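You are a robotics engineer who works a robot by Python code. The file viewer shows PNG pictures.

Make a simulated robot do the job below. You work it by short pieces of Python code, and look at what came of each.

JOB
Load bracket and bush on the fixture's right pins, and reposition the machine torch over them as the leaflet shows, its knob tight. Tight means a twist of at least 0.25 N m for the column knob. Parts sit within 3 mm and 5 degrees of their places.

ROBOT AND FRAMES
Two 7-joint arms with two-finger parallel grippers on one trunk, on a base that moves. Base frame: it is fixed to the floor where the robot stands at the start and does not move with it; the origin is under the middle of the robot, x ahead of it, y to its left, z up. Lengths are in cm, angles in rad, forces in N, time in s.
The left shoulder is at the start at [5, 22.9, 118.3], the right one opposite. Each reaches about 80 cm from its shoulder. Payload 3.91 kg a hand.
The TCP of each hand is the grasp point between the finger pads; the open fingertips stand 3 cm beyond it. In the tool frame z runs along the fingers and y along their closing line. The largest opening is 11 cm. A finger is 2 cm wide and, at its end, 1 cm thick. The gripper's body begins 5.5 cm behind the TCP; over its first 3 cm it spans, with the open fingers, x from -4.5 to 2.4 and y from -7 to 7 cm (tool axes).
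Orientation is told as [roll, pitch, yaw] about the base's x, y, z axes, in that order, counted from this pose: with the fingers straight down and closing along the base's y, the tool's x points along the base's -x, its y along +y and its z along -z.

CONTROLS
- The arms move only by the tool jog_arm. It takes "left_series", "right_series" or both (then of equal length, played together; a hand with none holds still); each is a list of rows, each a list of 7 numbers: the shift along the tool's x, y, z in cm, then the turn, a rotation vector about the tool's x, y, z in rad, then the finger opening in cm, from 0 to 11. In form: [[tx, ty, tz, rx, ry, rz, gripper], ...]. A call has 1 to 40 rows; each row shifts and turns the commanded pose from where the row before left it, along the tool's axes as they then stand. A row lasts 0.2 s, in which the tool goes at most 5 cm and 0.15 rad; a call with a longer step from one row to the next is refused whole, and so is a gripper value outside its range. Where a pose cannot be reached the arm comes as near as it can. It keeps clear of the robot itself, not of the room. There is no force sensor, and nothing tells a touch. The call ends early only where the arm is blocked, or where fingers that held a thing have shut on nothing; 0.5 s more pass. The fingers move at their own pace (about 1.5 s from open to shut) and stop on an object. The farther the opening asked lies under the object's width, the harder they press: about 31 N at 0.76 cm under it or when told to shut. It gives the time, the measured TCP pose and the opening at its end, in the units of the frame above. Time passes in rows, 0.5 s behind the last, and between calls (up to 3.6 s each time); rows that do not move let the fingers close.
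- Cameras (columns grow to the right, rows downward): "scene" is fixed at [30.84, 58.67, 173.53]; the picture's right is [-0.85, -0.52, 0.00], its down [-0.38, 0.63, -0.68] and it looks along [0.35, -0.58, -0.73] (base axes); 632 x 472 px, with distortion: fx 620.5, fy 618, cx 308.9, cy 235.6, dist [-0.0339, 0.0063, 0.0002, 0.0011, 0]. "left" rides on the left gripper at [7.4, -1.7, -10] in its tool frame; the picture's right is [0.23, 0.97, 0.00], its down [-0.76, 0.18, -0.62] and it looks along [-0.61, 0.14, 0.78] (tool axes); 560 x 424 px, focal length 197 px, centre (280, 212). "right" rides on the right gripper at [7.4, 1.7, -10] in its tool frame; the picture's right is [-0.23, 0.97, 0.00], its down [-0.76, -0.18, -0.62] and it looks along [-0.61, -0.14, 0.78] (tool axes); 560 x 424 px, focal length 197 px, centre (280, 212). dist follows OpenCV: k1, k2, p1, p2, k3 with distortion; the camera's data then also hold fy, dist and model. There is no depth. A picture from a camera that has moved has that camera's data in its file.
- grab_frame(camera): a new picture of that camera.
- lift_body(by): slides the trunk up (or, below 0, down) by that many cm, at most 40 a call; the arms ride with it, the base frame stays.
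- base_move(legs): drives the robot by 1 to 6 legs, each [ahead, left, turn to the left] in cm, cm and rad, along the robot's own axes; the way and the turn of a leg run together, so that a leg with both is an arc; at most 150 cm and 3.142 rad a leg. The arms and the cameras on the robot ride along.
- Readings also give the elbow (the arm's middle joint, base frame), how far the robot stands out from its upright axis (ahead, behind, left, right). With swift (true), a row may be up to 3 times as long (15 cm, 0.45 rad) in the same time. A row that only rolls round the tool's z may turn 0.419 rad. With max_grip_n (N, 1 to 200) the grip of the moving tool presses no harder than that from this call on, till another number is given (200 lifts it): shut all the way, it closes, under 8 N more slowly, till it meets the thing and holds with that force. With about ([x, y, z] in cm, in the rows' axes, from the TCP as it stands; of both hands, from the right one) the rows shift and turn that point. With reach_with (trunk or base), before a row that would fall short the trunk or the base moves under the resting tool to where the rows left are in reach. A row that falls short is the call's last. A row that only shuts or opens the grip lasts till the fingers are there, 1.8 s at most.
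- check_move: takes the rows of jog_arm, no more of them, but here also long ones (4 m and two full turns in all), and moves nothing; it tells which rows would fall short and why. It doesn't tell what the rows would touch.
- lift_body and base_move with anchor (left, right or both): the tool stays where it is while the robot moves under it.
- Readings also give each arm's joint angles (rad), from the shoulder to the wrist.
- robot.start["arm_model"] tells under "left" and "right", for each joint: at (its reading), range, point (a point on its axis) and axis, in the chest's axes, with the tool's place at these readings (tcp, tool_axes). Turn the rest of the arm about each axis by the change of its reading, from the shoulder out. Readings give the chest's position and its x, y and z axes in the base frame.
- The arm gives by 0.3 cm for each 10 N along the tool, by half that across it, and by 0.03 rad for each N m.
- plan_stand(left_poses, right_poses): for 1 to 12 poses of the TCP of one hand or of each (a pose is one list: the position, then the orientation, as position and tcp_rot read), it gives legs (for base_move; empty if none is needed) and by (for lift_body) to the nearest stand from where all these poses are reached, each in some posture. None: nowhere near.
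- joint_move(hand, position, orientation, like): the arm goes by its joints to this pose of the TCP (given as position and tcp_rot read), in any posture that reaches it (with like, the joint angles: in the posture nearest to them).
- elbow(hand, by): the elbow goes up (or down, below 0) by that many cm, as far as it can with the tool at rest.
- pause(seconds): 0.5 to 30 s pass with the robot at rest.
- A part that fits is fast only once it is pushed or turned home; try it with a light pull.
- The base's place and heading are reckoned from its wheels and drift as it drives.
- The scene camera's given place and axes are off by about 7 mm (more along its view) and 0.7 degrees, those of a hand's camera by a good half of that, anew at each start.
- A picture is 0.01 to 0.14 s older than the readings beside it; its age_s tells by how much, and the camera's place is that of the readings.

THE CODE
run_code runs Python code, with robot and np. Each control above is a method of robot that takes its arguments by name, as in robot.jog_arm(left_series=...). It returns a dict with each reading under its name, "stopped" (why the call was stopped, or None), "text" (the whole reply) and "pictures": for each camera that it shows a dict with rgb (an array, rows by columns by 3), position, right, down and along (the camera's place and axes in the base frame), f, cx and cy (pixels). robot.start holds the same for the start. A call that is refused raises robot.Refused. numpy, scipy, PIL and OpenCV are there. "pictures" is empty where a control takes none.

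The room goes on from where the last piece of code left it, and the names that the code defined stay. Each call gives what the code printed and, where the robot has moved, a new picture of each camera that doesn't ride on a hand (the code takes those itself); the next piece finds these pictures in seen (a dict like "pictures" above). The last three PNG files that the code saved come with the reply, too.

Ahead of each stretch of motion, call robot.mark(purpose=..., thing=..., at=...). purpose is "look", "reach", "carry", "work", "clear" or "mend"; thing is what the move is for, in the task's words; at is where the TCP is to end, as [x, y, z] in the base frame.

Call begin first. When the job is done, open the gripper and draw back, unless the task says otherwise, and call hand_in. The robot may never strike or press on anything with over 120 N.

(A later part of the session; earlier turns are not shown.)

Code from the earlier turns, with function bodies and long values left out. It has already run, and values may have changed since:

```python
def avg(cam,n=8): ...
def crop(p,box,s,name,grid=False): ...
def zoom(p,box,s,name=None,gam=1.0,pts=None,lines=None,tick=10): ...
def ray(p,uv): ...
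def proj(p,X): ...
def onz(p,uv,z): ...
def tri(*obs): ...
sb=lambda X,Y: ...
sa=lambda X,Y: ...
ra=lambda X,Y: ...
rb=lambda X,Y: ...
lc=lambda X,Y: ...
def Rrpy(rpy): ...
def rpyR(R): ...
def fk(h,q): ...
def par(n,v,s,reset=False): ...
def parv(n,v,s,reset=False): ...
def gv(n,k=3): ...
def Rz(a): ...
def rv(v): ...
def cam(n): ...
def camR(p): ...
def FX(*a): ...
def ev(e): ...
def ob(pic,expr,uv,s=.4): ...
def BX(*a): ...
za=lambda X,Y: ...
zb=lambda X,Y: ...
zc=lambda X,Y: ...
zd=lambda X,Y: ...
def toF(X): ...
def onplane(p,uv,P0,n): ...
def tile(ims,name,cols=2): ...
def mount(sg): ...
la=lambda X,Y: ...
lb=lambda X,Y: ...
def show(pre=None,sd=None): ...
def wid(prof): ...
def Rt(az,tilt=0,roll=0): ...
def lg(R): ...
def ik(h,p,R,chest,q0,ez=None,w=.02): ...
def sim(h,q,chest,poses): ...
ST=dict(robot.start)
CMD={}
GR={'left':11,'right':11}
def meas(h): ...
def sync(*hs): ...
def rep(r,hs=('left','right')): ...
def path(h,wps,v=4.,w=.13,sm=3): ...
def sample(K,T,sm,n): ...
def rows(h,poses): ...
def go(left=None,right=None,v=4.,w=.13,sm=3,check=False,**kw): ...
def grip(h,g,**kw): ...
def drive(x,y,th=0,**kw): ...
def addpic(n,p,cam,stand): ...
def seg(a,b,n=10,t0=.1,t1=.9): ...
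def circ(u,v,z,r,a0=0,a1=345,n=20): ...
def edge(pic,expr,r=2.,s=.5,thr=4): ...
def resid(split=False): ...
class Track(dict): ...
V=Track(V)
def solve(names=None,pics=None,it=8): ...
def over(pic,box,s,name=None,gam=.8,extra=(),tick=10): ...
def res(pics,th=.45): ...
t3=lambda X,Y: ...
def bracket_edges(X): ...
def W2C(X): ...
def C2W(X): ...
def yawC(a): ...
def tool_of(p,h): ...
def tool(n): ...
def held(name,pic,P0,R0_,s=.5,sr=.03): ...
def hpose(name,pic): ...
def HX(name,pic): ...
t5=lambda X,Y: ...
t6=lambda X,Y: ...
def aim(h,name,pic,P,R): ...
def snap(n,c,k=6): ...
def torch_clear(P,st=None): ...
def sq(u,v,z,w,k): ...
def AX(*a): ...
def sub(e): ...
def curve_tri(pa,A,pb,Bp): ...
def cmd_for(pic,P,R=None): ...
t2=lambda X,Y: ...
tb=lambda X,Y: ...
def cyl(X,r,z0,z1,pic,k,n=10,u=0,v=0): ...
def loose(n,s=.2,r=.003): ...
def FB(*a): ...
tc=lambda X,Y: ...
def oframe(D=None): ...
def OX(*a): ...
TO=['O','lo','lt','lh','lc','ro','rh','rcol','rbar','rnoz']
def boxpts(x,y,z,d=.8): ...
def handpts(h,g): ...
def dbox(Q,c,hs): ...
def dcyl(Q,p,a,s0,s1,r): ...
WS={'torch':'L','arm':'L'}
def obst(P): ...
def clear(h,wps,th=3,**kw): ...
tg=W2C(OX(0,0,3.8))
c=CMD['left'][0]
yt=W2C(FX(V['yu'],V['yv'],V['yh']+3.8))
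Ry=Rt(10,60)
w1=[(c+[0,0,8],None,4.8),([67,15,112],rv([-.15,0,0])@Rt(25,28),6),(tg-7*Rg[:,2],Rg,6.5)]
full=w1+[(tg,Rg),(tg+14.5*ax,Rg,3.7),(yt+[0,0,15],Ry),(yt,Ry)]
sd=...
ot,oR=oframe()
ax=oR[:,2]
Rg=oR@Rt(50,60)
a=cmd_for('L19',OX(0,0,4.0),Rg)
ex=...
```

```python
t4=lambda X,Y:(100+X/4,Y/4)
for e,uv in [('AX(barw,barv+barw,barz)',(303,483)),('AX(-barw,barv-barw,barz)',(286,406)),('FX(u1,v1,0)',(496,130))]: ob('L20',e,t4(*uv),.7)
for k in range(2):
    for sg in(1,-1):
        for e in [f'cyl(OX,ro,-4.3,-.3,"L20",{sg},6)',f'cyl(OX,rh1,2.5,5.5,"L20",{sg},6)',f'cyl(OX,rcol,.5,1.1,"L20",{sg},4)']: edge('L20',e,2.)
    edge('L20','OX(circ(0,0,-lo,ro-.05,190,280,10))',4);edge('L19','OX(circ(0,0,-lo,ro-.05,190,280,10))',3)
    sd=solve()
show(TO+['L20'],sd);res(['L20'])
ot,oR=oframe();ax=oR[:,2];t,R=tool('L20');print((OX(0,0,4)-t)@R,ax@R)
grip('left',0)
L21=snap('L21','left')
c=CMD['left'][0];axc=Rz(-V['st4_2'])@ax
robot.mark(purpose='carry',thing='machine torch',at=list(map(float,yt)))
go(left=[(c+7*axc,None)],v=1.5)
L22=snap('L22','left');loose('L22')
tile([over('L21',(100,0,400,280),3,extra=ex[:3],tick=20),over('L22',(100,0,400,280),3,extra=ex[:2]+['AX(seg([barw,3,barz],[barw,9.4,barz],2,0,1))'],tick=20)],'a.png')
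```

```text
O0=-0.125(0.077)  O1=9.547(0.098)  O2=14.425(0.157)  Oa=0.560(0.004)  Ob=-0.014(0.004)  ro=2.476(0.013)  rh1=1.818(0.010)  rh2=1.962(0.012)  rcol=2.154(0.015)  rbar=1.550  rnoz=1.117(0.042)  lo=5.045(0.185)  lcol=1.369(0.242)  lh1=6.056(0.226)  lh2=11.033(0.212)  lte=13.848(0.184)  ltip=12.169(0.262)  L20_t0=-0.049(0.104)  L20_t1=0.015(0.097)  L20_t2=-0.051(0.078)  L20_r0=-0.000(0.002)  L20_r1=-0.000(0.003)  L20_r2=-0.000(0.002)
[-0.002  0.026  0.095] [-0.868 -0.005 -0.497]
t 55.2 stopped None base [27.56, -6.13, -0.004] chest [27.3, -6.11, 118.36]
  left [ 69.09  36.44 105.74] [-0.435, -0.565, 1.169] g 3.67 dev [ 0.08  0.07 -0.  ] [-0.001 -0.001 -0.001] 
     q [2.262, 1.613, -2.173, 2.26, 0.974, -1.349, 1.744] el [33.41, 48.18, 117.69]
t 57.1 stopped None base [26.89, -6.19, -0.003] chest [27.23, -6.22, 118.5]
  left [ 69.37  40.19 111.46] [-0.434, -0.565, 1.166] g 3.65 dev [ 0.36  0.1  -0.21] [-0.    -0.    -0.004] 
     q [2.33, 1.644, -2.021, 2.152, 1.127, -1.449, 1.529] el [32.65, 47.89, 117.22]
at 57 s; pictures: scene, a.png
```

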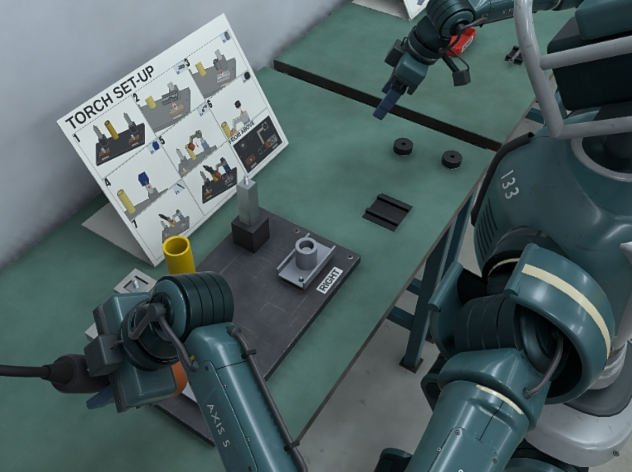

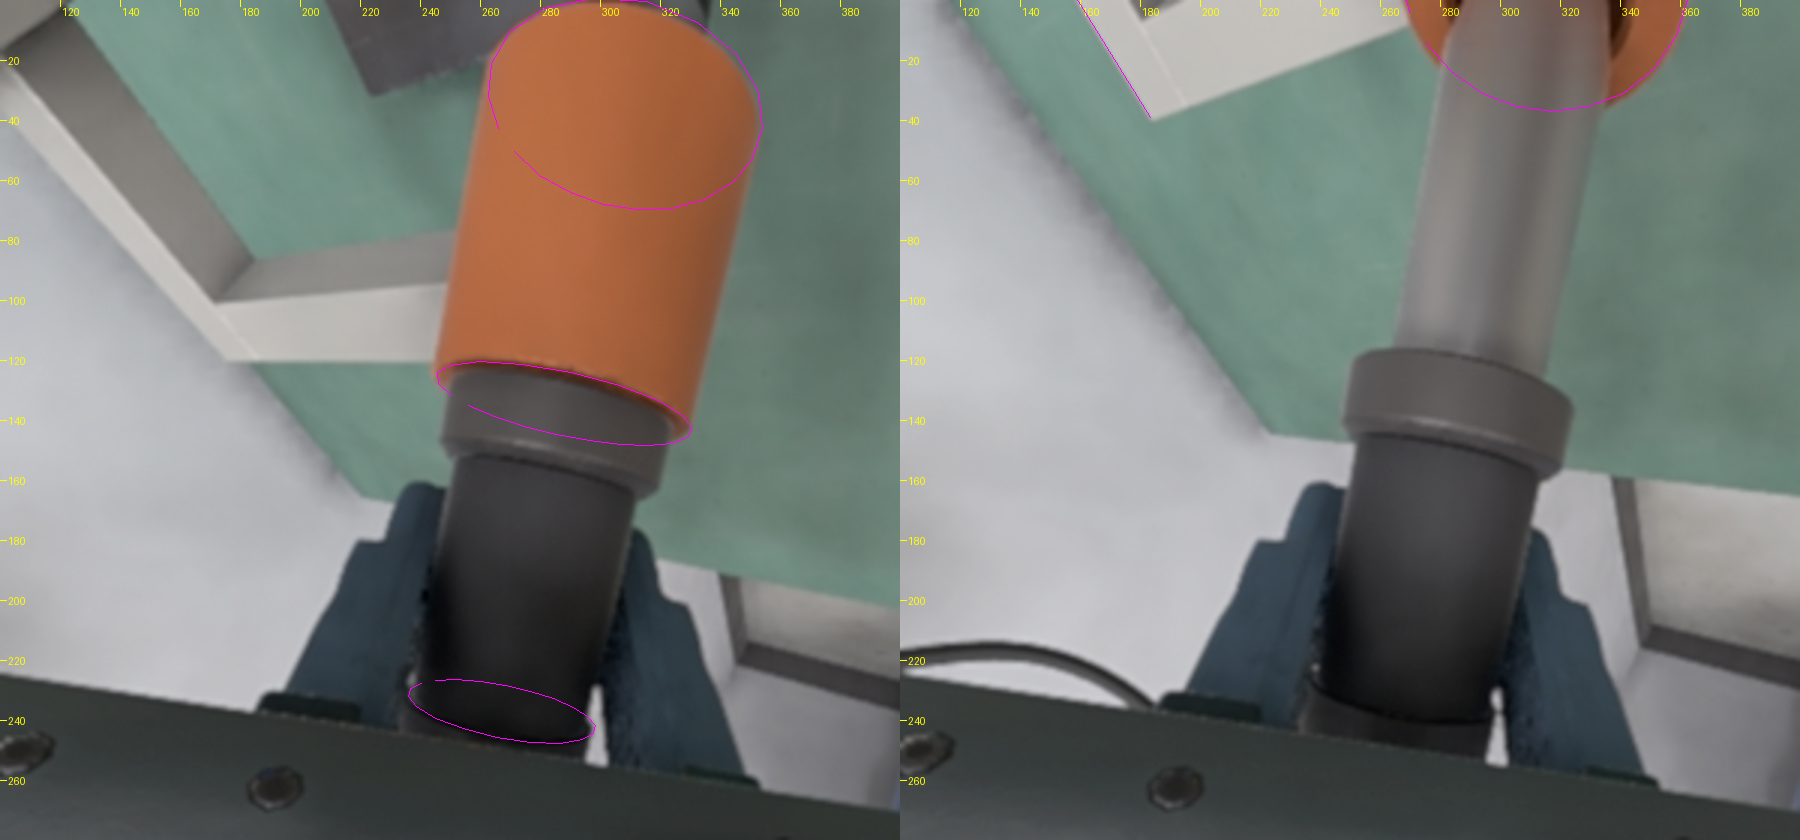

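```python
S22=snap('S22','scene');R22=snap('R22','right')
parv('L21_t',gv('L20_t'),.1,True)
held('HT','L21',ot-.3*ax,oR,.4,.05);par('rbar',1.6,.1,True)
ob('L22','AX(barw,barv+barw,barz)',(100+253/3,121/3),.7)
def torch_fit(name,pic,others=(),r=3,a0=190,a1=280,bar=(-4,-.8)):
    H=f'HX("{name}","{pic}")'
    for k in range(3):
        for sg in(1,-1):
            for e in [f'cyl({H},rbar,{bar[0]},{bar[1]},"{pic}",{sg},8)',f'cyl({H},rh1,1.9,2.8,"{pic}",{sg},4)',f'cyl({H},rcol,.4,1.1,"{pic}",{sg},4)']: edge(pic,e,r if k==0 else 1.6,thr=3)
            for p,rr,s0,s1 in others: edge(p,f'cyl({H},{rr},{s0},{s1},"{p}",{sg},6)',r if k==0 else 1.6)
        edge(pic,H+f'(circ(0,0,.1,rcol,{a0},{a1},10))',r);edge(pic,H+f'(circ(0,0,lcol,rh1,{a0},{a1},10))',r)
        sd=solve([name,pic+'_','rbar','lcol']+[o[0]+'_' for o in others])
    return sd
edge('L22','OX(circ(0,0,0,ro,-60,10,8))',2.5);edge('L22','AX(seg([barw,5,barz],[barw,9.4,barz]))',2.5)
sd=torch_fit('HT','L22');show(['HT','rbar','lcol','L22'],sd);res(['L22'])
o,R=hpose('HT','L22');print((o-ot)@oR,R[:,2]@oR)
H='HX("HT","L22")';ex=[H+'(circ(0,0,lte,.65))',H+'(circ(0,0,lh2,rh2))',H+'([[0,0,-12.2],[0,0,20]])']
tile([over('L22',(220,0,400,260),4,tick=20),over('S22',(0,300,200,440),4,extra=ex)],'a.png');print(proj(cam('R22'),[o,o-12*R[:,2]]))
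```

```text
rbar=1.492(0.013)  lcol=1.370(0.013)  L22_t0=-0.061(0.068)  L22_t1=-0.096(0.071)  L22_t2=0.006(0.100)  L22_r0=0.000(0.003)  L22_r1=-0.000(0.003)  L22_r2=-0.000(0.003)  HT_t0=3.834(0.042)  HT_t1=0.013(0.008)  HT_t2=2.343(0.048)  HT_r0=0.010(0.018)  HT_r1=-0.018(0.012)  HT_r2=-0.009(0.048)
L22 cyl(HX("HT","L22"),rbar,-4,-0.8,"L22",1,8) 8 0.02 0.63
L22 cyl(HX("HT","L22"),rh1,1.9,2.8,"L22",-1,4) 3 0.31 0.47
[0.102 0.172 6.391] [-0.013 -0.011  1.   ]
[[1012.686  178.435]
 [ 817.026  110.46 ]]
at 57 s; pictures: a.png
```

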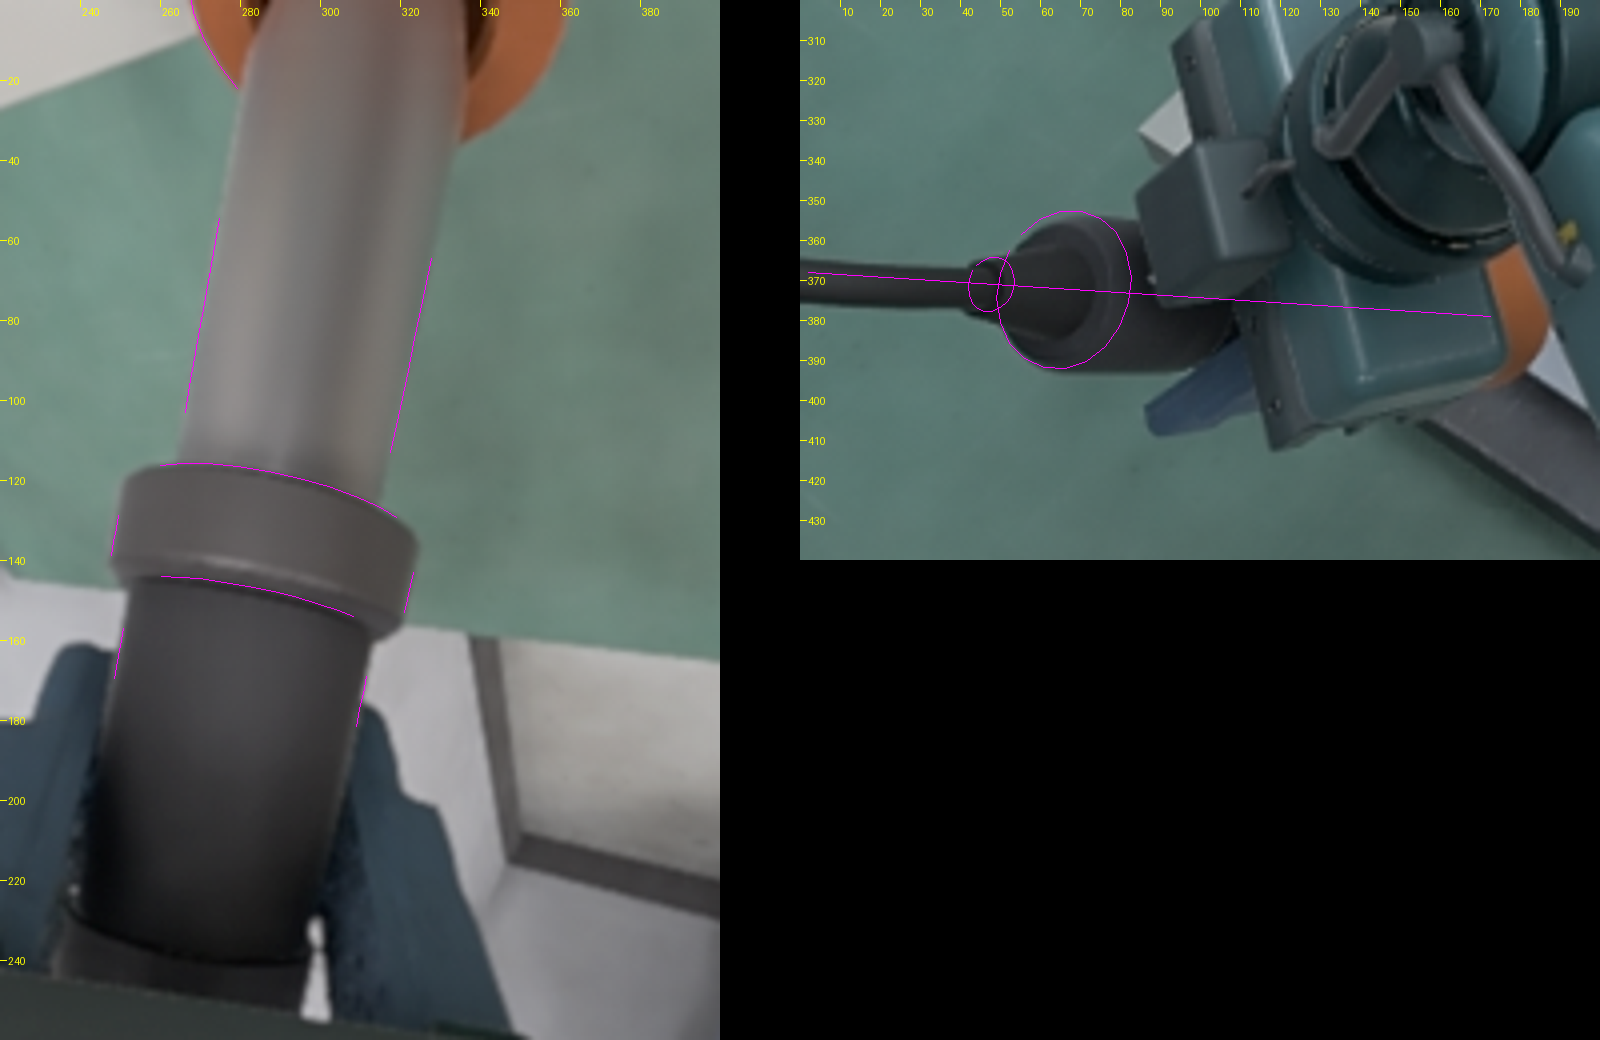

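```python
ob('S22',H+'(0,0,lte)',(46,371.5),1.5);solve(['HT','L22_'])
o,R=hpose('HT','L22');t,Rt_=tool('L22')
def upright(name,pic,Rwant,axis=(0,0,1)):
    o,R=hpose(name,pic);t,Rt_=tool(pic);R1_=Rwant@Rt_.T@R;return rv(np.cross(R1_[:,2],axis))@R1_
YT=FX(V['yu'],V['yv'],V['yh'])
a=aim('left','HT','L22',YT,upright('HT','L22',Rt(10,60)));print(a[0],rpyR(a[1]))
c=CMD['left'][0]
wl=[(c+7.5*axc,None,None,2),(c+9*axc,None),(a[0]+[0,1,17.5],a[1]),(a[0]+[0,0,14],a[1],None,2)]
clear('left',wl);wr=[([64,-14,110],Rt(25,40),7)];clear('right',wr)
go(left=wl,right=wr)
L23=snap('L23','left');loose('L23');R23=snap('R23','right');loose('R23');S23=snap('S23','scene')
H='HX("HT","L23")';ex=[H+'(circ(0,0,lte,.65))',H+'(circ(0,0,0,rcol))',H+'(circ(0,0,-ltip,.8))',H+'([[0,0,-12.2],[0,0,20]])','FX(circ(yu,yv,yh,yo))']
over('R23',(200,60,560,330),4,'a.png',extra=ex,tick=20);tile([over('L23',(180,0,420,260),3,extra=ex[1:2],tick=20),over('S23',(60,60,300,320),3,extra=ex,tick=20)],'b.png')
```

```text
[ 81.451  14.79  105.994] [-0.    -1.041  0.176]
0 [ 2.34  1.65 -2.01  2.14  1.14 -1.46  1.51] 0.0 [ 32.  48. 118.]
4 [ 2.43  1.6  -1.91  1.99  1.24 -1.56  1.34] 0.0 [ 33.  48. 119.]
8 [ 2.37  1.28 -1.93  2.1   1.17 -1.43  1.42] 0.0 [ 40.  46. 126.]
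12 [ 2.27  0.88 -1.92  2.02  1.04 -1.31  1.43] 0.0 [ 49.  39. 132.]
15 [ 2.21  0.82 -1.95  2.05  0.96 -1.29  1.51] 0.0 [ 51.  38. 131.]
16 {('finger', 'torch'): (0.0, 0), ('finger', 'lead'): (0.0, 1)}
0 [ 2.07  1.23 -1.93  2.27 -1.69  1.23 -2.35] 0.0 [ 43. -58. 124.]
4 [ 2.07  0.88 -1.82  2.46 -1.88  1.18 -1.85] 0.0 [ 51. -52. 128.]
6 [ 2.07  0.75 -1.78  2.47 -1.94  1.2  -1.72] 0.0 [ 54. -49. 130.]
7 {}
t 60.7 stopped None base [26.9, -6.2, -0.003] chest [27.22, -6.15, 118.38]
  left [ 81.67  14.89 119.85] [-0.006, -1.038, 0.182] g 3.65 dev [ 0.22  0.1  -0.14] [-0.003  0.002  0.001] 
     q [2.225, 0.819, -1.967, 2.04, 0.96, -1.279, 1.513] el [50.59, 38.1, 131.6]
  right [ 64.09 -13.94 109.85] [0.002, -0.699, 0.441] g 6.93 dev [ 0.09  0.06 -0.15] [ 0.002 -0.     0.006] 
     q [2.075, 0.754, -1.789, 2.475, -1.941, 1.185, -1.724] el [53.23, -48.72, 129.57]
at 61 s; pictures: scene, a.png, b.png
```

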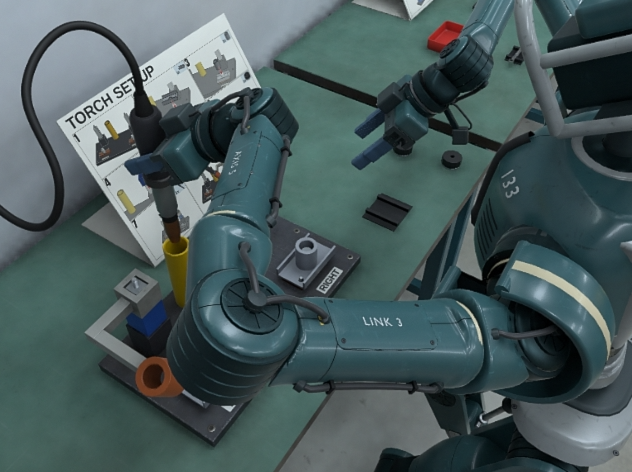

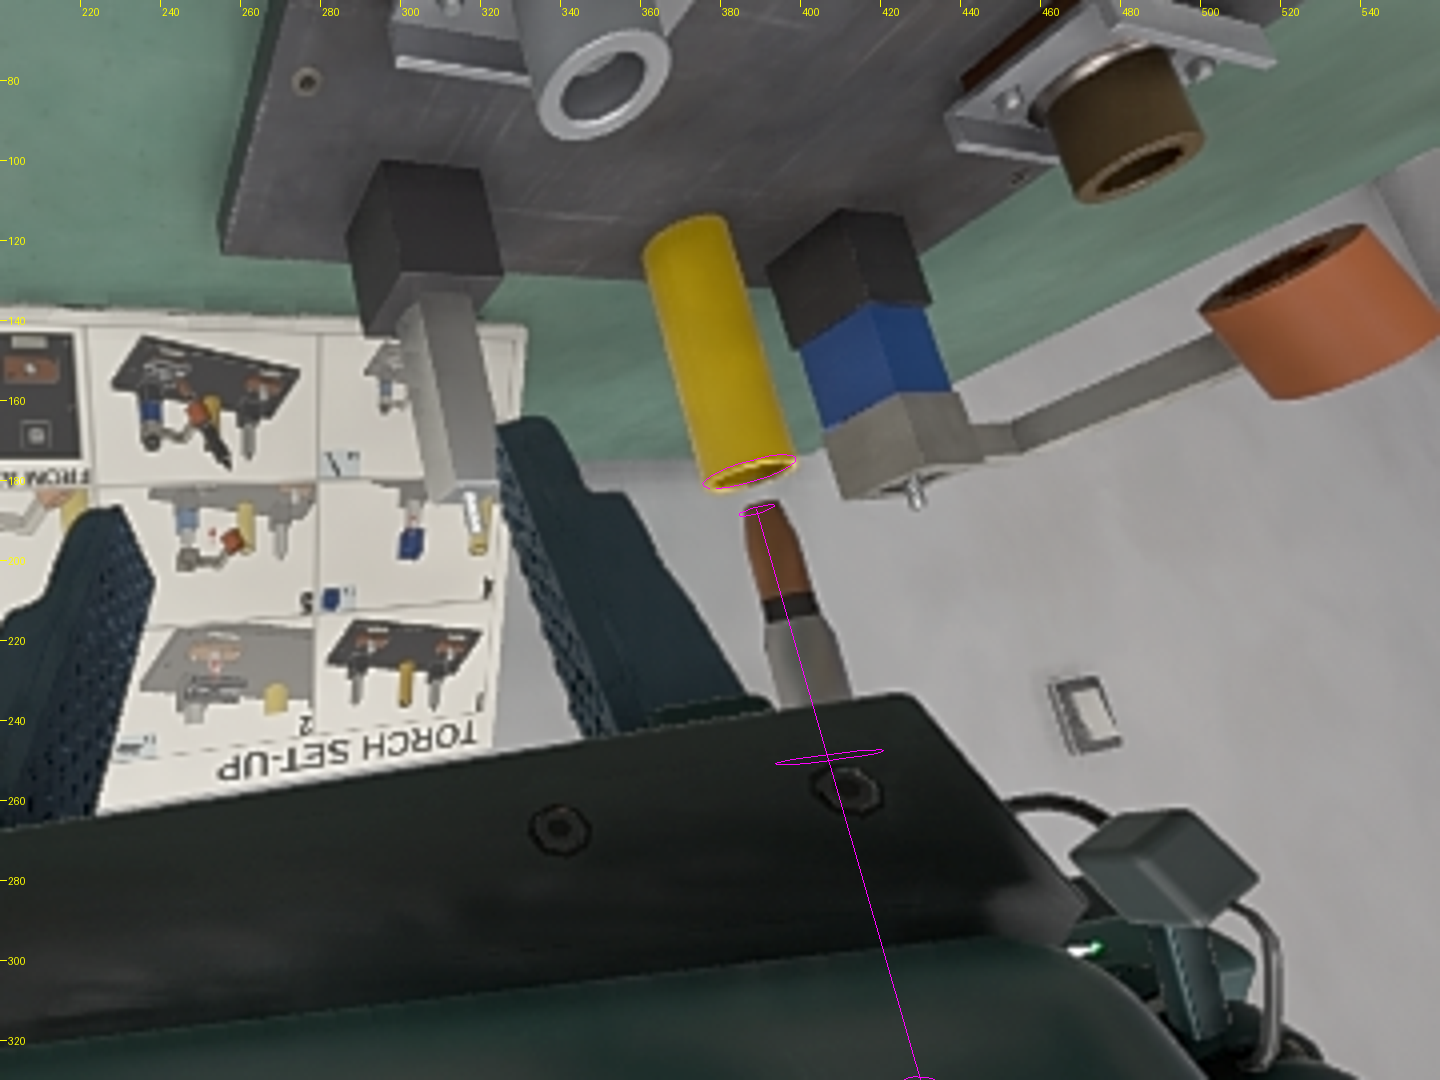

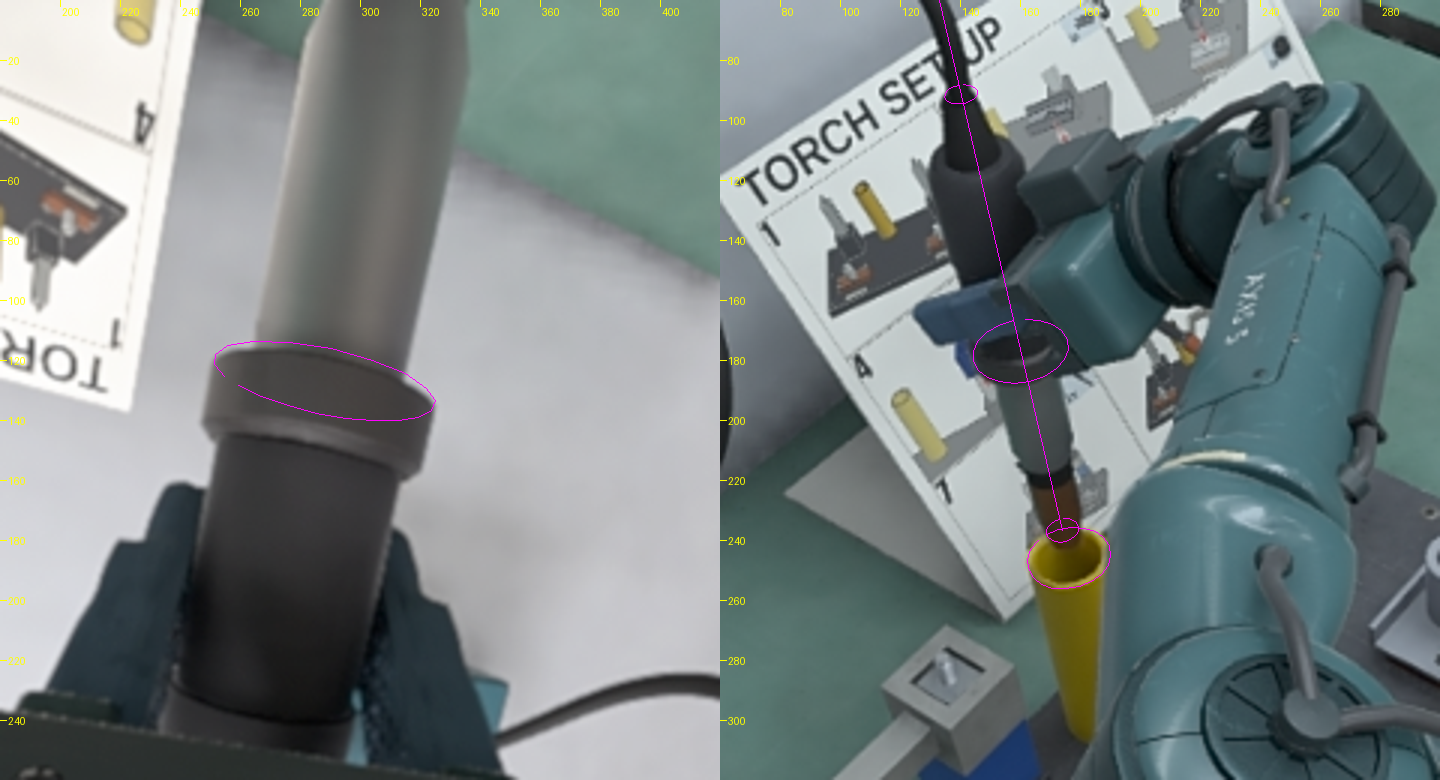

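```python
td=lambda X,Y:(200+X/4,60+Y/4)
for e,uv in [('FX(scu,v0+si,0.1)',(307,81)),('FX(cu-bw,bw,0)',(478,168)),('FX(cu-bw,bw,bh)',(504,273)),('FX(cu+bw,-bw,0)',(345,237)),('FX(0,0,Q2+uh)',(604,85)),('FX(cu-bw,D+bw,bh)',(933,303)),('FX(cu+bw,D-bw,0)',(765,267)),('FX(yu,yv,yh)',(750,474))]: ob('R23',e,td(*uv),.6)
ob('R23',H+'(0,0,-ltip)',td(762,503),.6);solve(['R23','ltip'])
for k in range(2):
    for sg in(1,-1):
        edge('R23',f'cyl(FX,yo,1,13,"R23",{sg},8,yu,yv)',1.5)
        for p,rr,s0,s1 in[('R23','rbar',-5.5,-3),('R23','rnoz',-10.3,-8),('S23','rbar',-5.5,-2.5),('S23','rnoz',-10.3,-8.5)]: edge(p,f'cyl({H},{rr},{s0},{s1},"{p}",{sg},6)',2)
    edge('S23',f'cyl({H},rh2,6.5,10,"S23",-1,6)',2)
    sd=torch_fit('HT','L23',r=1.6);sd=solve(['HT','L23','R23','ltip','rnoz','rbar'])
show(['HT','L23','R23','ltip','rnoz','rbar'],sd);res(['R23','S23','L23'])
o,R=hpose('HT','L23');YT=FX(V['yu'],V['yv'],V['yh']);print(o-YT,R[:,2])
tile([over('S23',(120,80,210,260),5),over('R23',(350,100,440,240),6)],'a.png')
```

```text
rbar=1.464(0.006)  rnoz=1.128(0.015)  ltip=12.328(0.157)  HT_t0=3.868(0.011)  HT_t1=0.016(0.005)  HT_t2=2.304(0.027)  HT_r0=0.001(0.003)  HT_r1=-0.006(0.003)  HT_r2=-0.003(0.048)  L23_t0=-0.045(0.050)  L23_t1=0.121(0.050)  L23_t2=-0.148(0.156)  L23_r0=0.001(0.003)  L23_r1=0.001(0.003)  L23_r2=0.000(0.003)  R23_t0=0.005(0.099)  R23_t1=-0.027(0.088)  R23_t2=-0.007(0.114)  R23_r0=0.002(0.002)  R23_r1=0.000(0.002)  R23_r2=-0.001(0.002)
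R23 FX(cu-bw,bw,bh) [-0.068  0.993]
R23 FX(cu+bw,-bw,0) [-0.123 -0.908]
L23 cyl(HX("HT","L23"),rbar,-4,-0.8,"L23",1,8) 8 0.52 0.32
L23 cyl(HX("HT","L23"),rh1,1.9,2.8,"L23",-1,4) 4 0.51 0.58
[-0.042  0.116 13.998] [0.007 0.003 1.   ]
at 61 s; pictures: a.png
```

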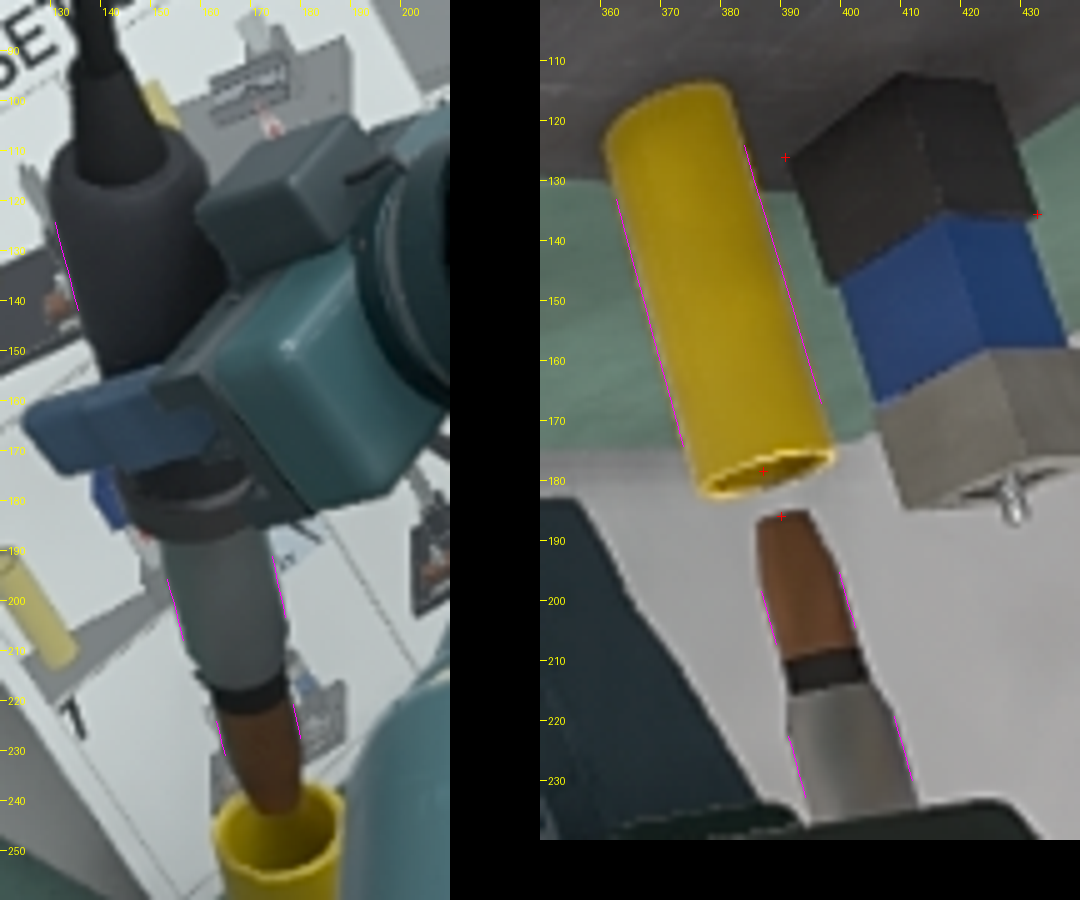

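```python
a=aim('left','HT','L23',YT,rv(np.cross(R[:,2],[0,0,1]))@R);print(a[0])
go(left=[(a[0]+[0,0,12],a[1]),(a[0]+[0,0,2],a[1]),(a[0]+[0,0,0],a[1],None,1)],v=2)
L24=snap('L24','left');loose('L24');R24=snap('R24','right');S24=snap('S24','scene')
tile([over('L24',(180,0,420,260),3,extra=['FX(circ(yu,yv,yh,yo))'],tick=20),zoom(R24,(350,100,440,240),6)],'b.png')
```

```text
[ 81.46   14.662 105.996]
t 63.1 stopped None base [26.9, -6.2, -0.003] chest [27.39, -6.2, 118.21]
  left [ 81.62  14.76 105.91] [0.004, -1.05, 0.172] g 3.65 dev [ 0.16  0.1  -0.09] [ 0.001 -0.001  0.   ] 
     q [1.96, 0.791, -2.129, 2.108, 0.552, -1.25, 1.819] el [53.98, 37.2, 126.19]
at 63 s; pictures: scene, b.png
```

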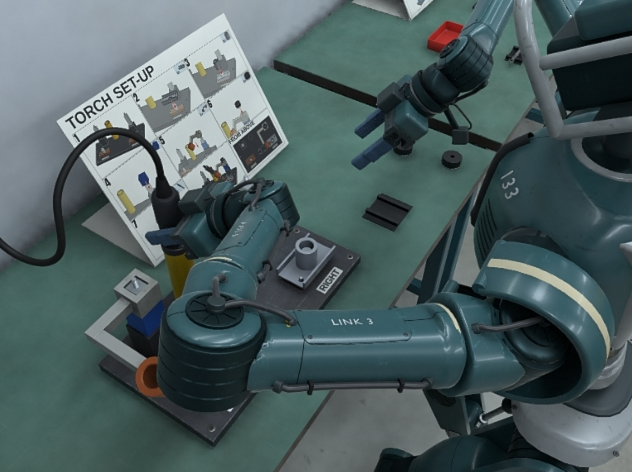

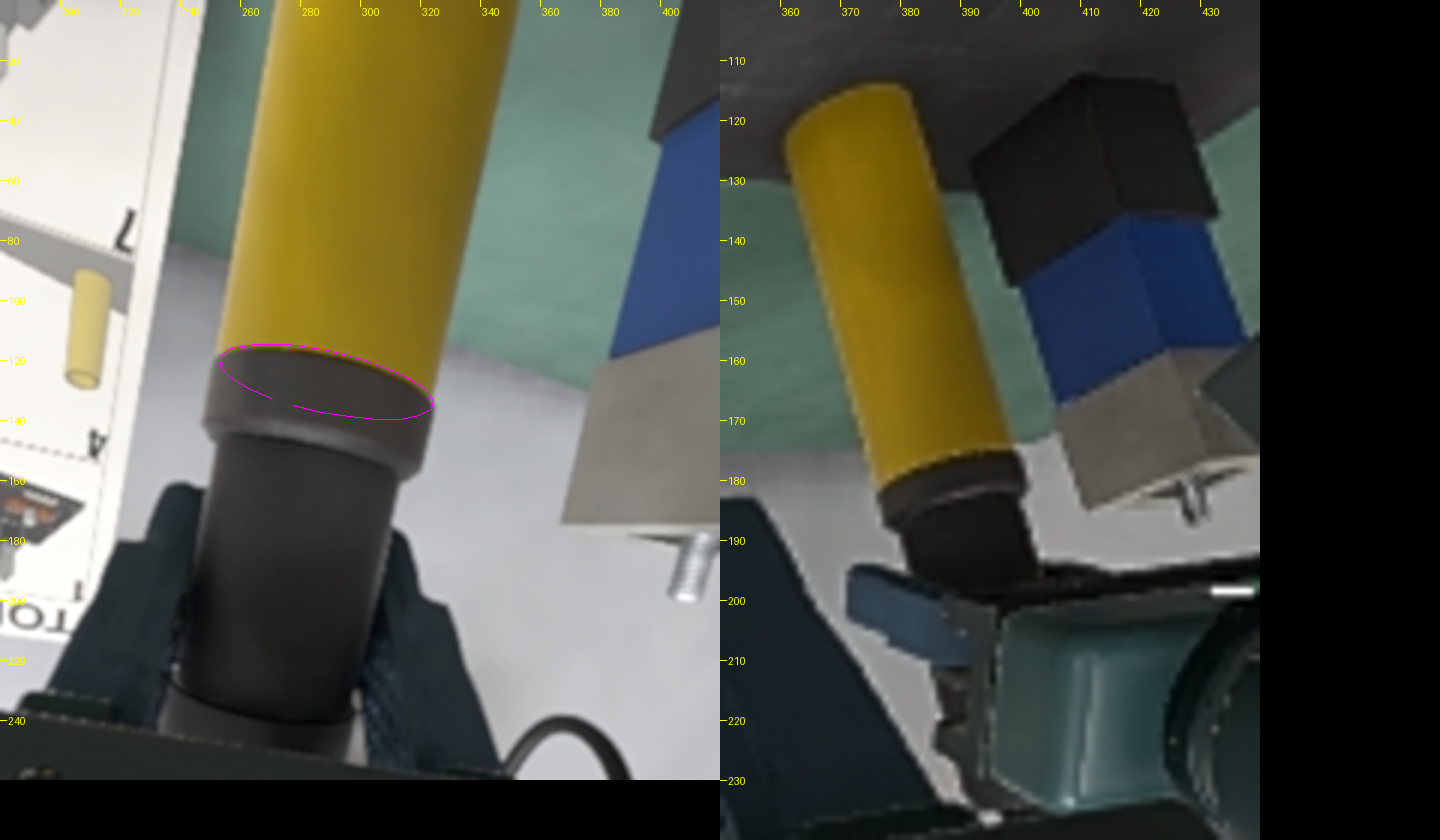

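```python
fa=np.degrees(V['Fa']);Rh=Rt(-90+fa);Rs=Rt(fa,45)
hubL=FX(V['cu'],V['D']+.8,14.1);hubR=FX(V['cu'],.8,14.1);spL=FX(V['cu'],V['D'],8.9)-1.0*Rs[:,2];spR=FX(V['cu'],0,8.9)-1.0*Rs[:,2];Zu=np.array([0,0,1.])
for ch in([31,9.5,118.3],[29,10,118.3]):
    ch=np.array(ch)
    sim('left',ST['left_joint angles'],ch,[('a',[73,28,112],Rh),('hub',hubL,Rh),('up',hubL+8*Zu,Rh),('wait',[79,41,110],Rh),('mid',[70,15,110],Rh),('R+',hubR+8*Zu,Rh),('R',hubR,Rh)])
    sim('right',ST['right_joint angles'],ch,[('pre',spL-7*Rs[:,2],Rs),('sp',spL,Rs),('up',spL+12*Zu,Rs),('out',spL+[-9,0,12],Rs),('mid',spR+[-9,5,12],Rs),('R+',spR+12*Zu,Rs),('R',spR,Rs)])
```

```text
left a [ 2.24  0.75 -1.99  1.87  2.04 -1.5  -0.6 ] err 0.0 el [ 55.  52. 132.] wr [ 73.  28. 131.]
left hub [ 1.97  0.55 -2.06  1.6   1.92 -1.31 -0.68] err 0.0 el [ 61.  47. 128.] wr [ 81.  25. 121.]
left up [ 2.09  0.55 -1.99  1.54  2.02 -1.47 -0.72] err 0.0 el [ 60.  47. 131.] wr [ 81.  25. 129.]
left wait [ 2.17  0.93 -2.07  1.61  1.92 -1.56 -1.01] err 0.0 el [ 53.  56. 129.] wr [ 79.  41. 129.]
left mid [ 2.18  0.41 -1.92  1.86  2.09 -1.36 -0.3 ] err 0.0 el [ 60.  43. 134.] wr [ 70.  15. 129.]
left R+ [ 1.98 -0.2  -1.88  0.94  2.12 -1.51 -0.54] err 0.0 el [ 64.  25. 130.] wr [ 80.  -1. 129.]
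left R [ 1.86 -0.19 -1.96  1.02  2.06 -1.36 -0.5 ] err 0.0 el [ 65.  25. 126.] wr [ 80.  -1. 121.]
right pre [ 1.83 -0.26 -1.85  1.56 -2.08  1.47 -1.2 ] err 0.0 el [ 65.  -4. 125.] wr [ 62.  25. 116.]
right sp [ 1.72 -0.27 -1.96  1.39 -2.15  1.33 -1.26] err 0.0 el [ 65.  -3. 122.] wr [ 67.  25. 111.]
right up [ 1.91 -0.22 -1.76  1.4  -1.98  1.44 -1.43] err 0.0 el [ 64.  -5. 128.] wr [ 67.  25. 123.]
right out [ 1.97 -0.24 -1.7   1.66 -1.94  1.59 -1.19] err 0.0 el [ 63.  -4. 130.] wr [ 58.  25. 123.]
right mid [ 2.03  0.44 -1.77  2.34 -2.02  1.56 -1.18] err 0.0 el [ 62. -25. 131.] wr [ 57.   4. 123.]
right R+ [ 1.99  0.63 -1.86  2.15 -2.1   1.35 -1.5 ] err 0.0 el [ 60. -30. 129.] wr [ 66.  -1. 123.]
right R [ 1.75  0.58 -2.02  2.13 -2.46  1.29 -1.31] err 0.0 el [ 63. -29. 122.] wr [ 66.  -1. 111.]
left a [ 2.2   0.71 -1.98  1.79  2.03 -1.5  -0.63] err 0.0 el [ 54.  52. 132.] wr [ 73.  28. 131.]
left hub [ 1.94  0.51 -2.04  1.49  1.93 -1.33 -0.73] err 0.0 el [ 60.  46. 128.] wr [ 81.  25. 121.]
left up [ 2.06  0.5  -1.98  1.44  2.02 -1.48 -0.77] err 0.0 el [ 59.  46. 131.] wr [ 81.  25. 129.]
left wait [ 2.13  0.87 -2.06  1.52  1.92 -1.55 -1.04] err 0.0 el [ 53.  55. 129.] wr [ 79.  41. 129.]
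left mid [ 2.15  0.38 -1.91  1.78  2.08 -1.38 -0.34] err 0.0 el [ 59.  43. 134.] wr [ 70.  15. 129.]
left R+ [ 1.94 -0.26 -1.89  0.77  2.11 -1.56 -0.63] err 0.0 el [ 62.  23. 128.] wr [ 80.  -1. 129.]
left R [ 1.82 -0.24 -1.96  0.86  2.05 -1.41 -0.58] err 0.0 el [ 63.  24. 125.] wr [ 80.  -1. 121.]
right pre [ 1.81 -0.24 -1.86  1.52 -2.09  1.44 -1.25] err 0.0 el [ 63.  -4. 125.] wr [ 62.  25. 116.]
right sp [ 1.7  -0.26 -1.95  1.34 -2.16  1.3  -1.32] err 0.0 el [ 63.  -3. 121.] wr [ 67.  25. 111.]
right up [ 1.9  -0.21 -1.77  1.35 -1.99  1.41 -1.48] err 0.0 el [ 62.  -5. 128.] wr [ 67.  25. 123.]
right out [ 1.96 -0.22 -1.71  1.63 -1.96  1.56 -1.24] err 0.0 el [ 62.  -4. 129.] wr [ 58.  25. 123.]
right mid [ 2.02  0.47 -1.8   2.29 -2.04  1.52 -1.25] err 0.0 el [ 60. -25. 130.] wr [ 57.   4. 123.]
right R+ [ 1.99  0.63 -1.87  2.08 -2.1   1.31 -1.55] err 0.0 el [ 58. -30. 128.] wr [ 66.  -1. 123.]
right R [ 1.74  0.59 -2.02  2.06 -2.45  1.24 -1.36] err 0.0 el [ 61. -29. 122.] wr [ 66.  -1. 111.]
at 63 s; pictures: none, as the robot has not moved
```

```python
c,Rc=CMD['left'];PARK=(c.copy(),Rc.copy())
robot.mark(purpose='clear',thing='machine torch',at=[69.5,11,112])
grip('left',5.8)
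wl=[(c-7.5*Rc[:,2],Rc,6.4),([69.5,11,112],Rh,7)]
clear('left',wl);go(left=wl,w=.145)
WS['torch']='Y'
robot.mark(purpose='reach',thing='torch arm',at=list(map(float,hubL)))
drive(31.5,9.5)
L25=snap('L25','left');R25=snap('R25','right');S25=snap('S25','scene')
def sqc(u,v,z,w): return np.array([[u-w,v-w,z],[u-w,v+w,z],[u+w,v+w,z],[u+w,v-w,z],[u-w,v-w,z]])
ex=['AX(sqc(0,0,hz1,hw))','FX(circ(0,D,Q2+uh,uo))','FX(circ(0,0,Q2+uh,uo))','FX(sqc(cu,0,ph,pw))','FX(sqc(cu,0,bh,bw))']
over('L25',(0,0,560,300),3,'a.png',extra=ex,tick=20);over('R25',(0,0,560,300),3,'b.png',extra=ex,tick=20)
```

```text
t 64.1 stopped None base [26.9, -6.2, -0.003] chest [27.35, -6.23, 118.21]
  left [ 81.62  14.75 105.93] [0.004, -1.05, 0.172] g 5.76 dev [ 0.16  0.09 -0.07] [ 0.001 -0.001  0.   ] 
     q [1.958, 0.791, -2.128, 2.108, 0.552, -1.25, 1.817] el [53.97, 37.55, 126.07]
0 [ 1.98  0.8  -2.12  2.15  0.57 -1.28  1.82] 0.0 [ 54.  38. 126.]
4 [ 2.15  0.91 -2.09  2.35  0.8  -1.25  1.54] 0.0 [ 50.  40. 129.]
8 [ 2.27  0.98 -2.09  2.27  1.24 -1.06  0.84] 0.0 [ 47.  41. 129.]
12 [ 2.27  0.93 -2.03  2.11  1.69 -1.14  0.15] 0.0 [ 48.  40. 130.]
16 [ 2.23  0.8  -1.97  1.94  1.95 -1.37 -0.36] 0.0 [ 51.  38. 132.]
19 [ 2.2   0.72 -1.95  1.86  2.03 -1.51 -0.57] 0.0 [ 53.  36. 132.]
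20 {('finger', 'tube'): (2.9, 0)}
t 68.3 stopped None base [26.9, -6.2, -0.003] chest [27.38, -6.17, 118.44]
  left [ 69.6   11.04 111.98] [0.002, 0.002, -1.599] g 6.96 dev [ 0.1   0.04 -0.02] [ 0.002 -0.002 -0.001] 
     q [2.224, 0.714, -1.988, 1.857, 2.04, -1.482, -0.579] el [52.28, 35.57, 132.86]
t 70.4 stopped None base [31.87, 9.57, -0.004] chest [31.69, 9.48, 118.46]
  left [ 74.14  26.43 111.94] [0.004, 0.002, -1.599] g 6.96 dev [0. 0. 0.] [0. 0. 0.] 
     q [2.224, 0.714, -1.988, 1.857, 2.039, -1.48, -0.576] el [57.33, 51.0, 132.47]
  right [ 68.64   1.43 109.97] [0.005, -0.699, 0.436] g 6.93 dev [0. 0. 0.] [0. 0. 0.] 
     q [2.075, 0.754, -1.789, 2.475, -1.939, 1.185, -1.726] el [57.67, -33.5, 129.89]
at 70 s; pictures: scene, a.png, b.png
```

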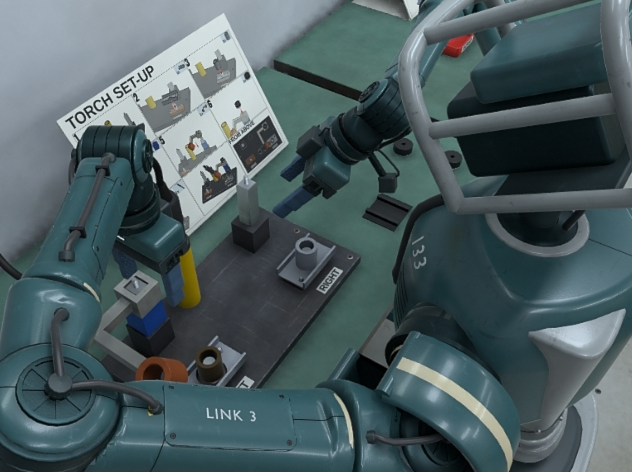

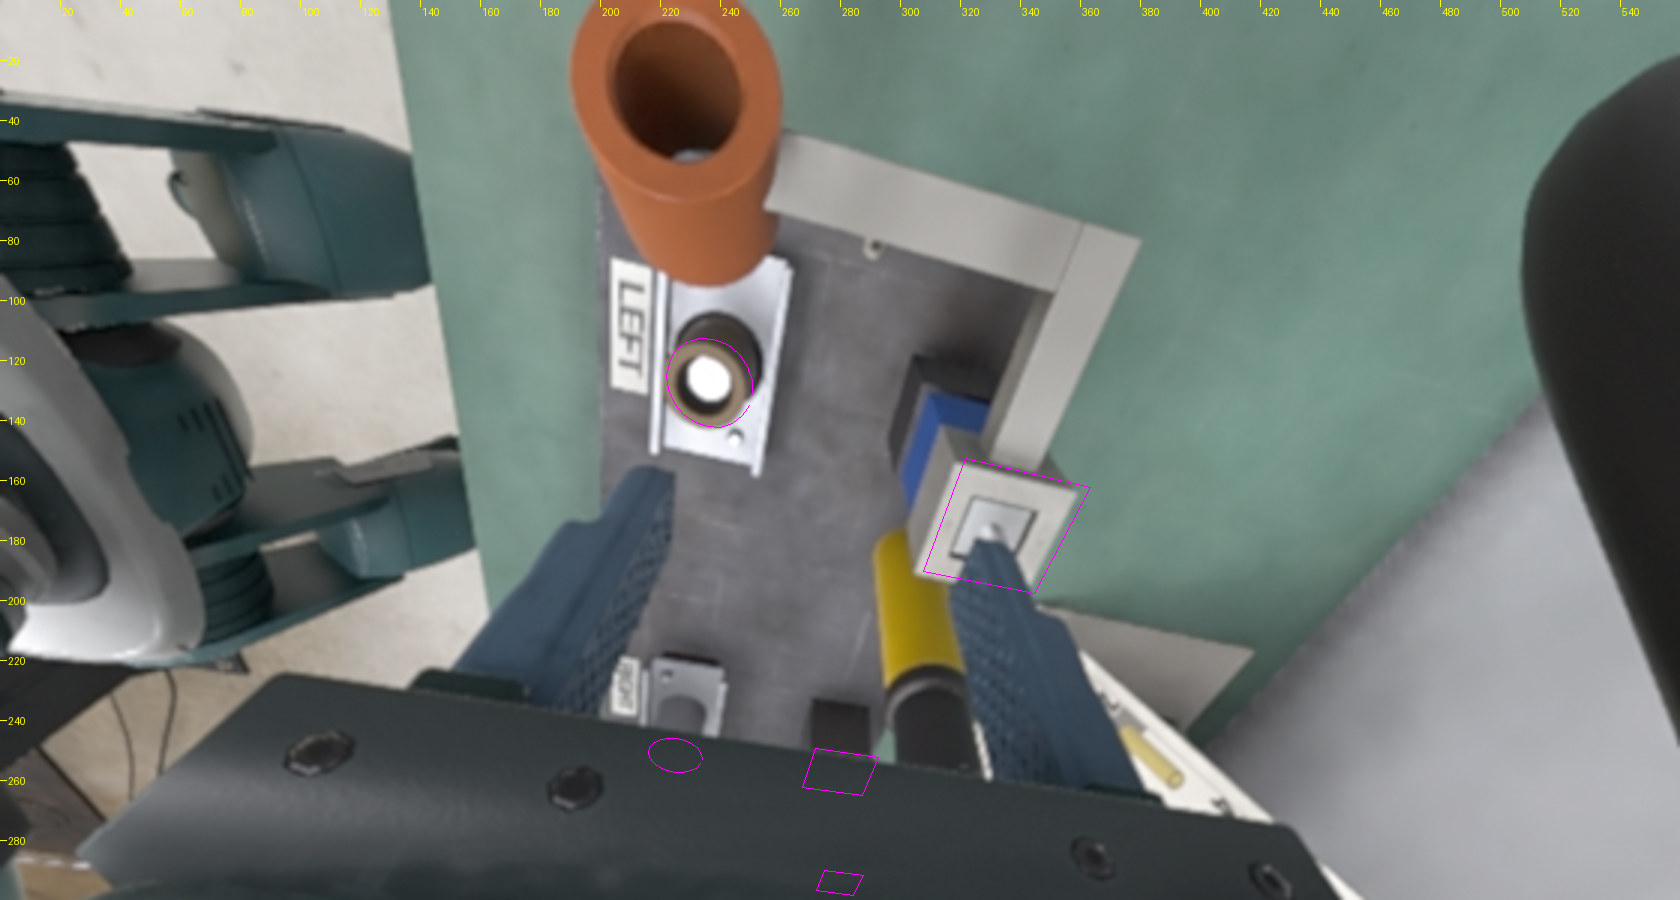

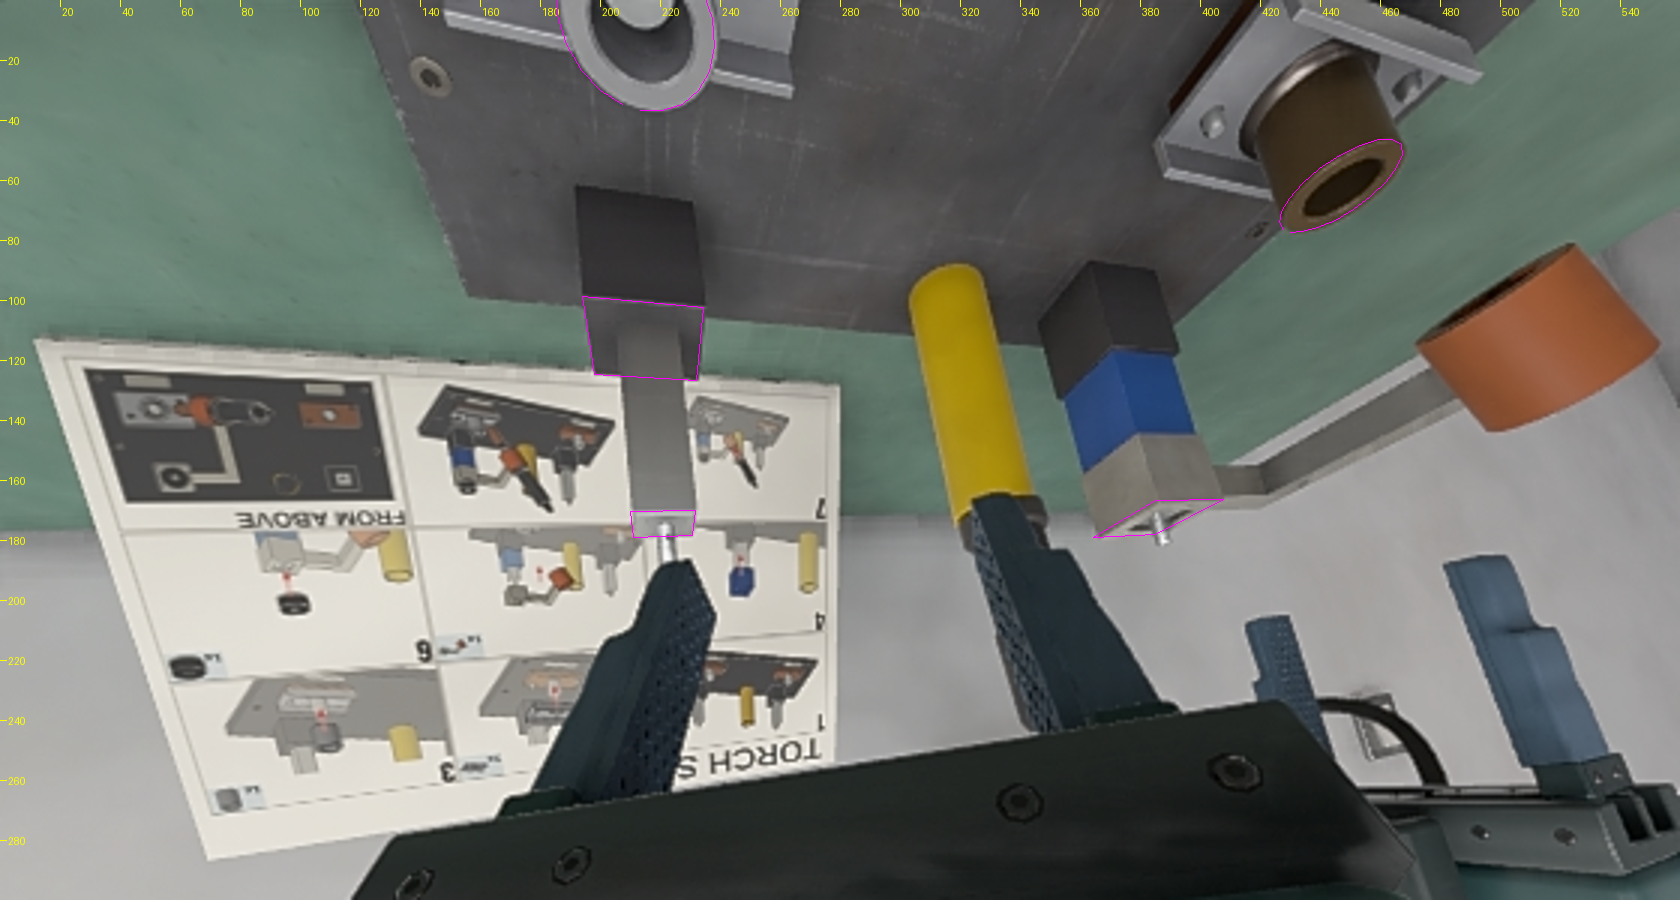

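```python
tile([zoom(S24,(0,100,220,320),4,gam=.7,tick=20),zoom(S25,(0,100,220,320),4,gam=.7,tick=20)],'a.png')
tile([zoom(L24,(280,150,560,424),3,gam=.7,tick=20),zoom(R24,(380,180,560,424),3,gam=.7,tick=20)],'b.png')
tile([zoom(L25,(280,0,560,424),2,gam=.6,tick=20),zoom(R25,(380,180,560,424),4,gam=.6,tick=20)],'c.png')
CS24=np.array([(160,178),(150,150),(130,134),(108,131),(85,140),(66,165),(57,200),(61,240),(55,258),(40,263),(18,255),(0,243)],float)
curve_tri(cam('L24'),[(350,258),(358,244),(368,240),(380,246),(388,258)],cam('S24'),CS24)
```

```text
(array([ 88.739,  27.713, 111.651]), [array([-0.3,  0.1]), array([-0. ,  0.3])]) 136
(array([ 88.909,  28.539, 109.817]), [array([ 0.1, -0.1]), array([ 0. , -0.1])]) 147
(array([ 91.495,  32.339, 109.803]), [array([ 0.1, -0. ]), array([-0. , -0.1])]) 194
(array([ 88.876,  31.898, 109.757]), [array([-0.1,  0. ]), array([0. , 0.1])]) 179
(array([ 87.783,  32.416, 110.885]), [array([-0.5,  0.2]), array([0. , 0.5])]) 179
at 70 s; pictures: a.png, b.png, c.png
```

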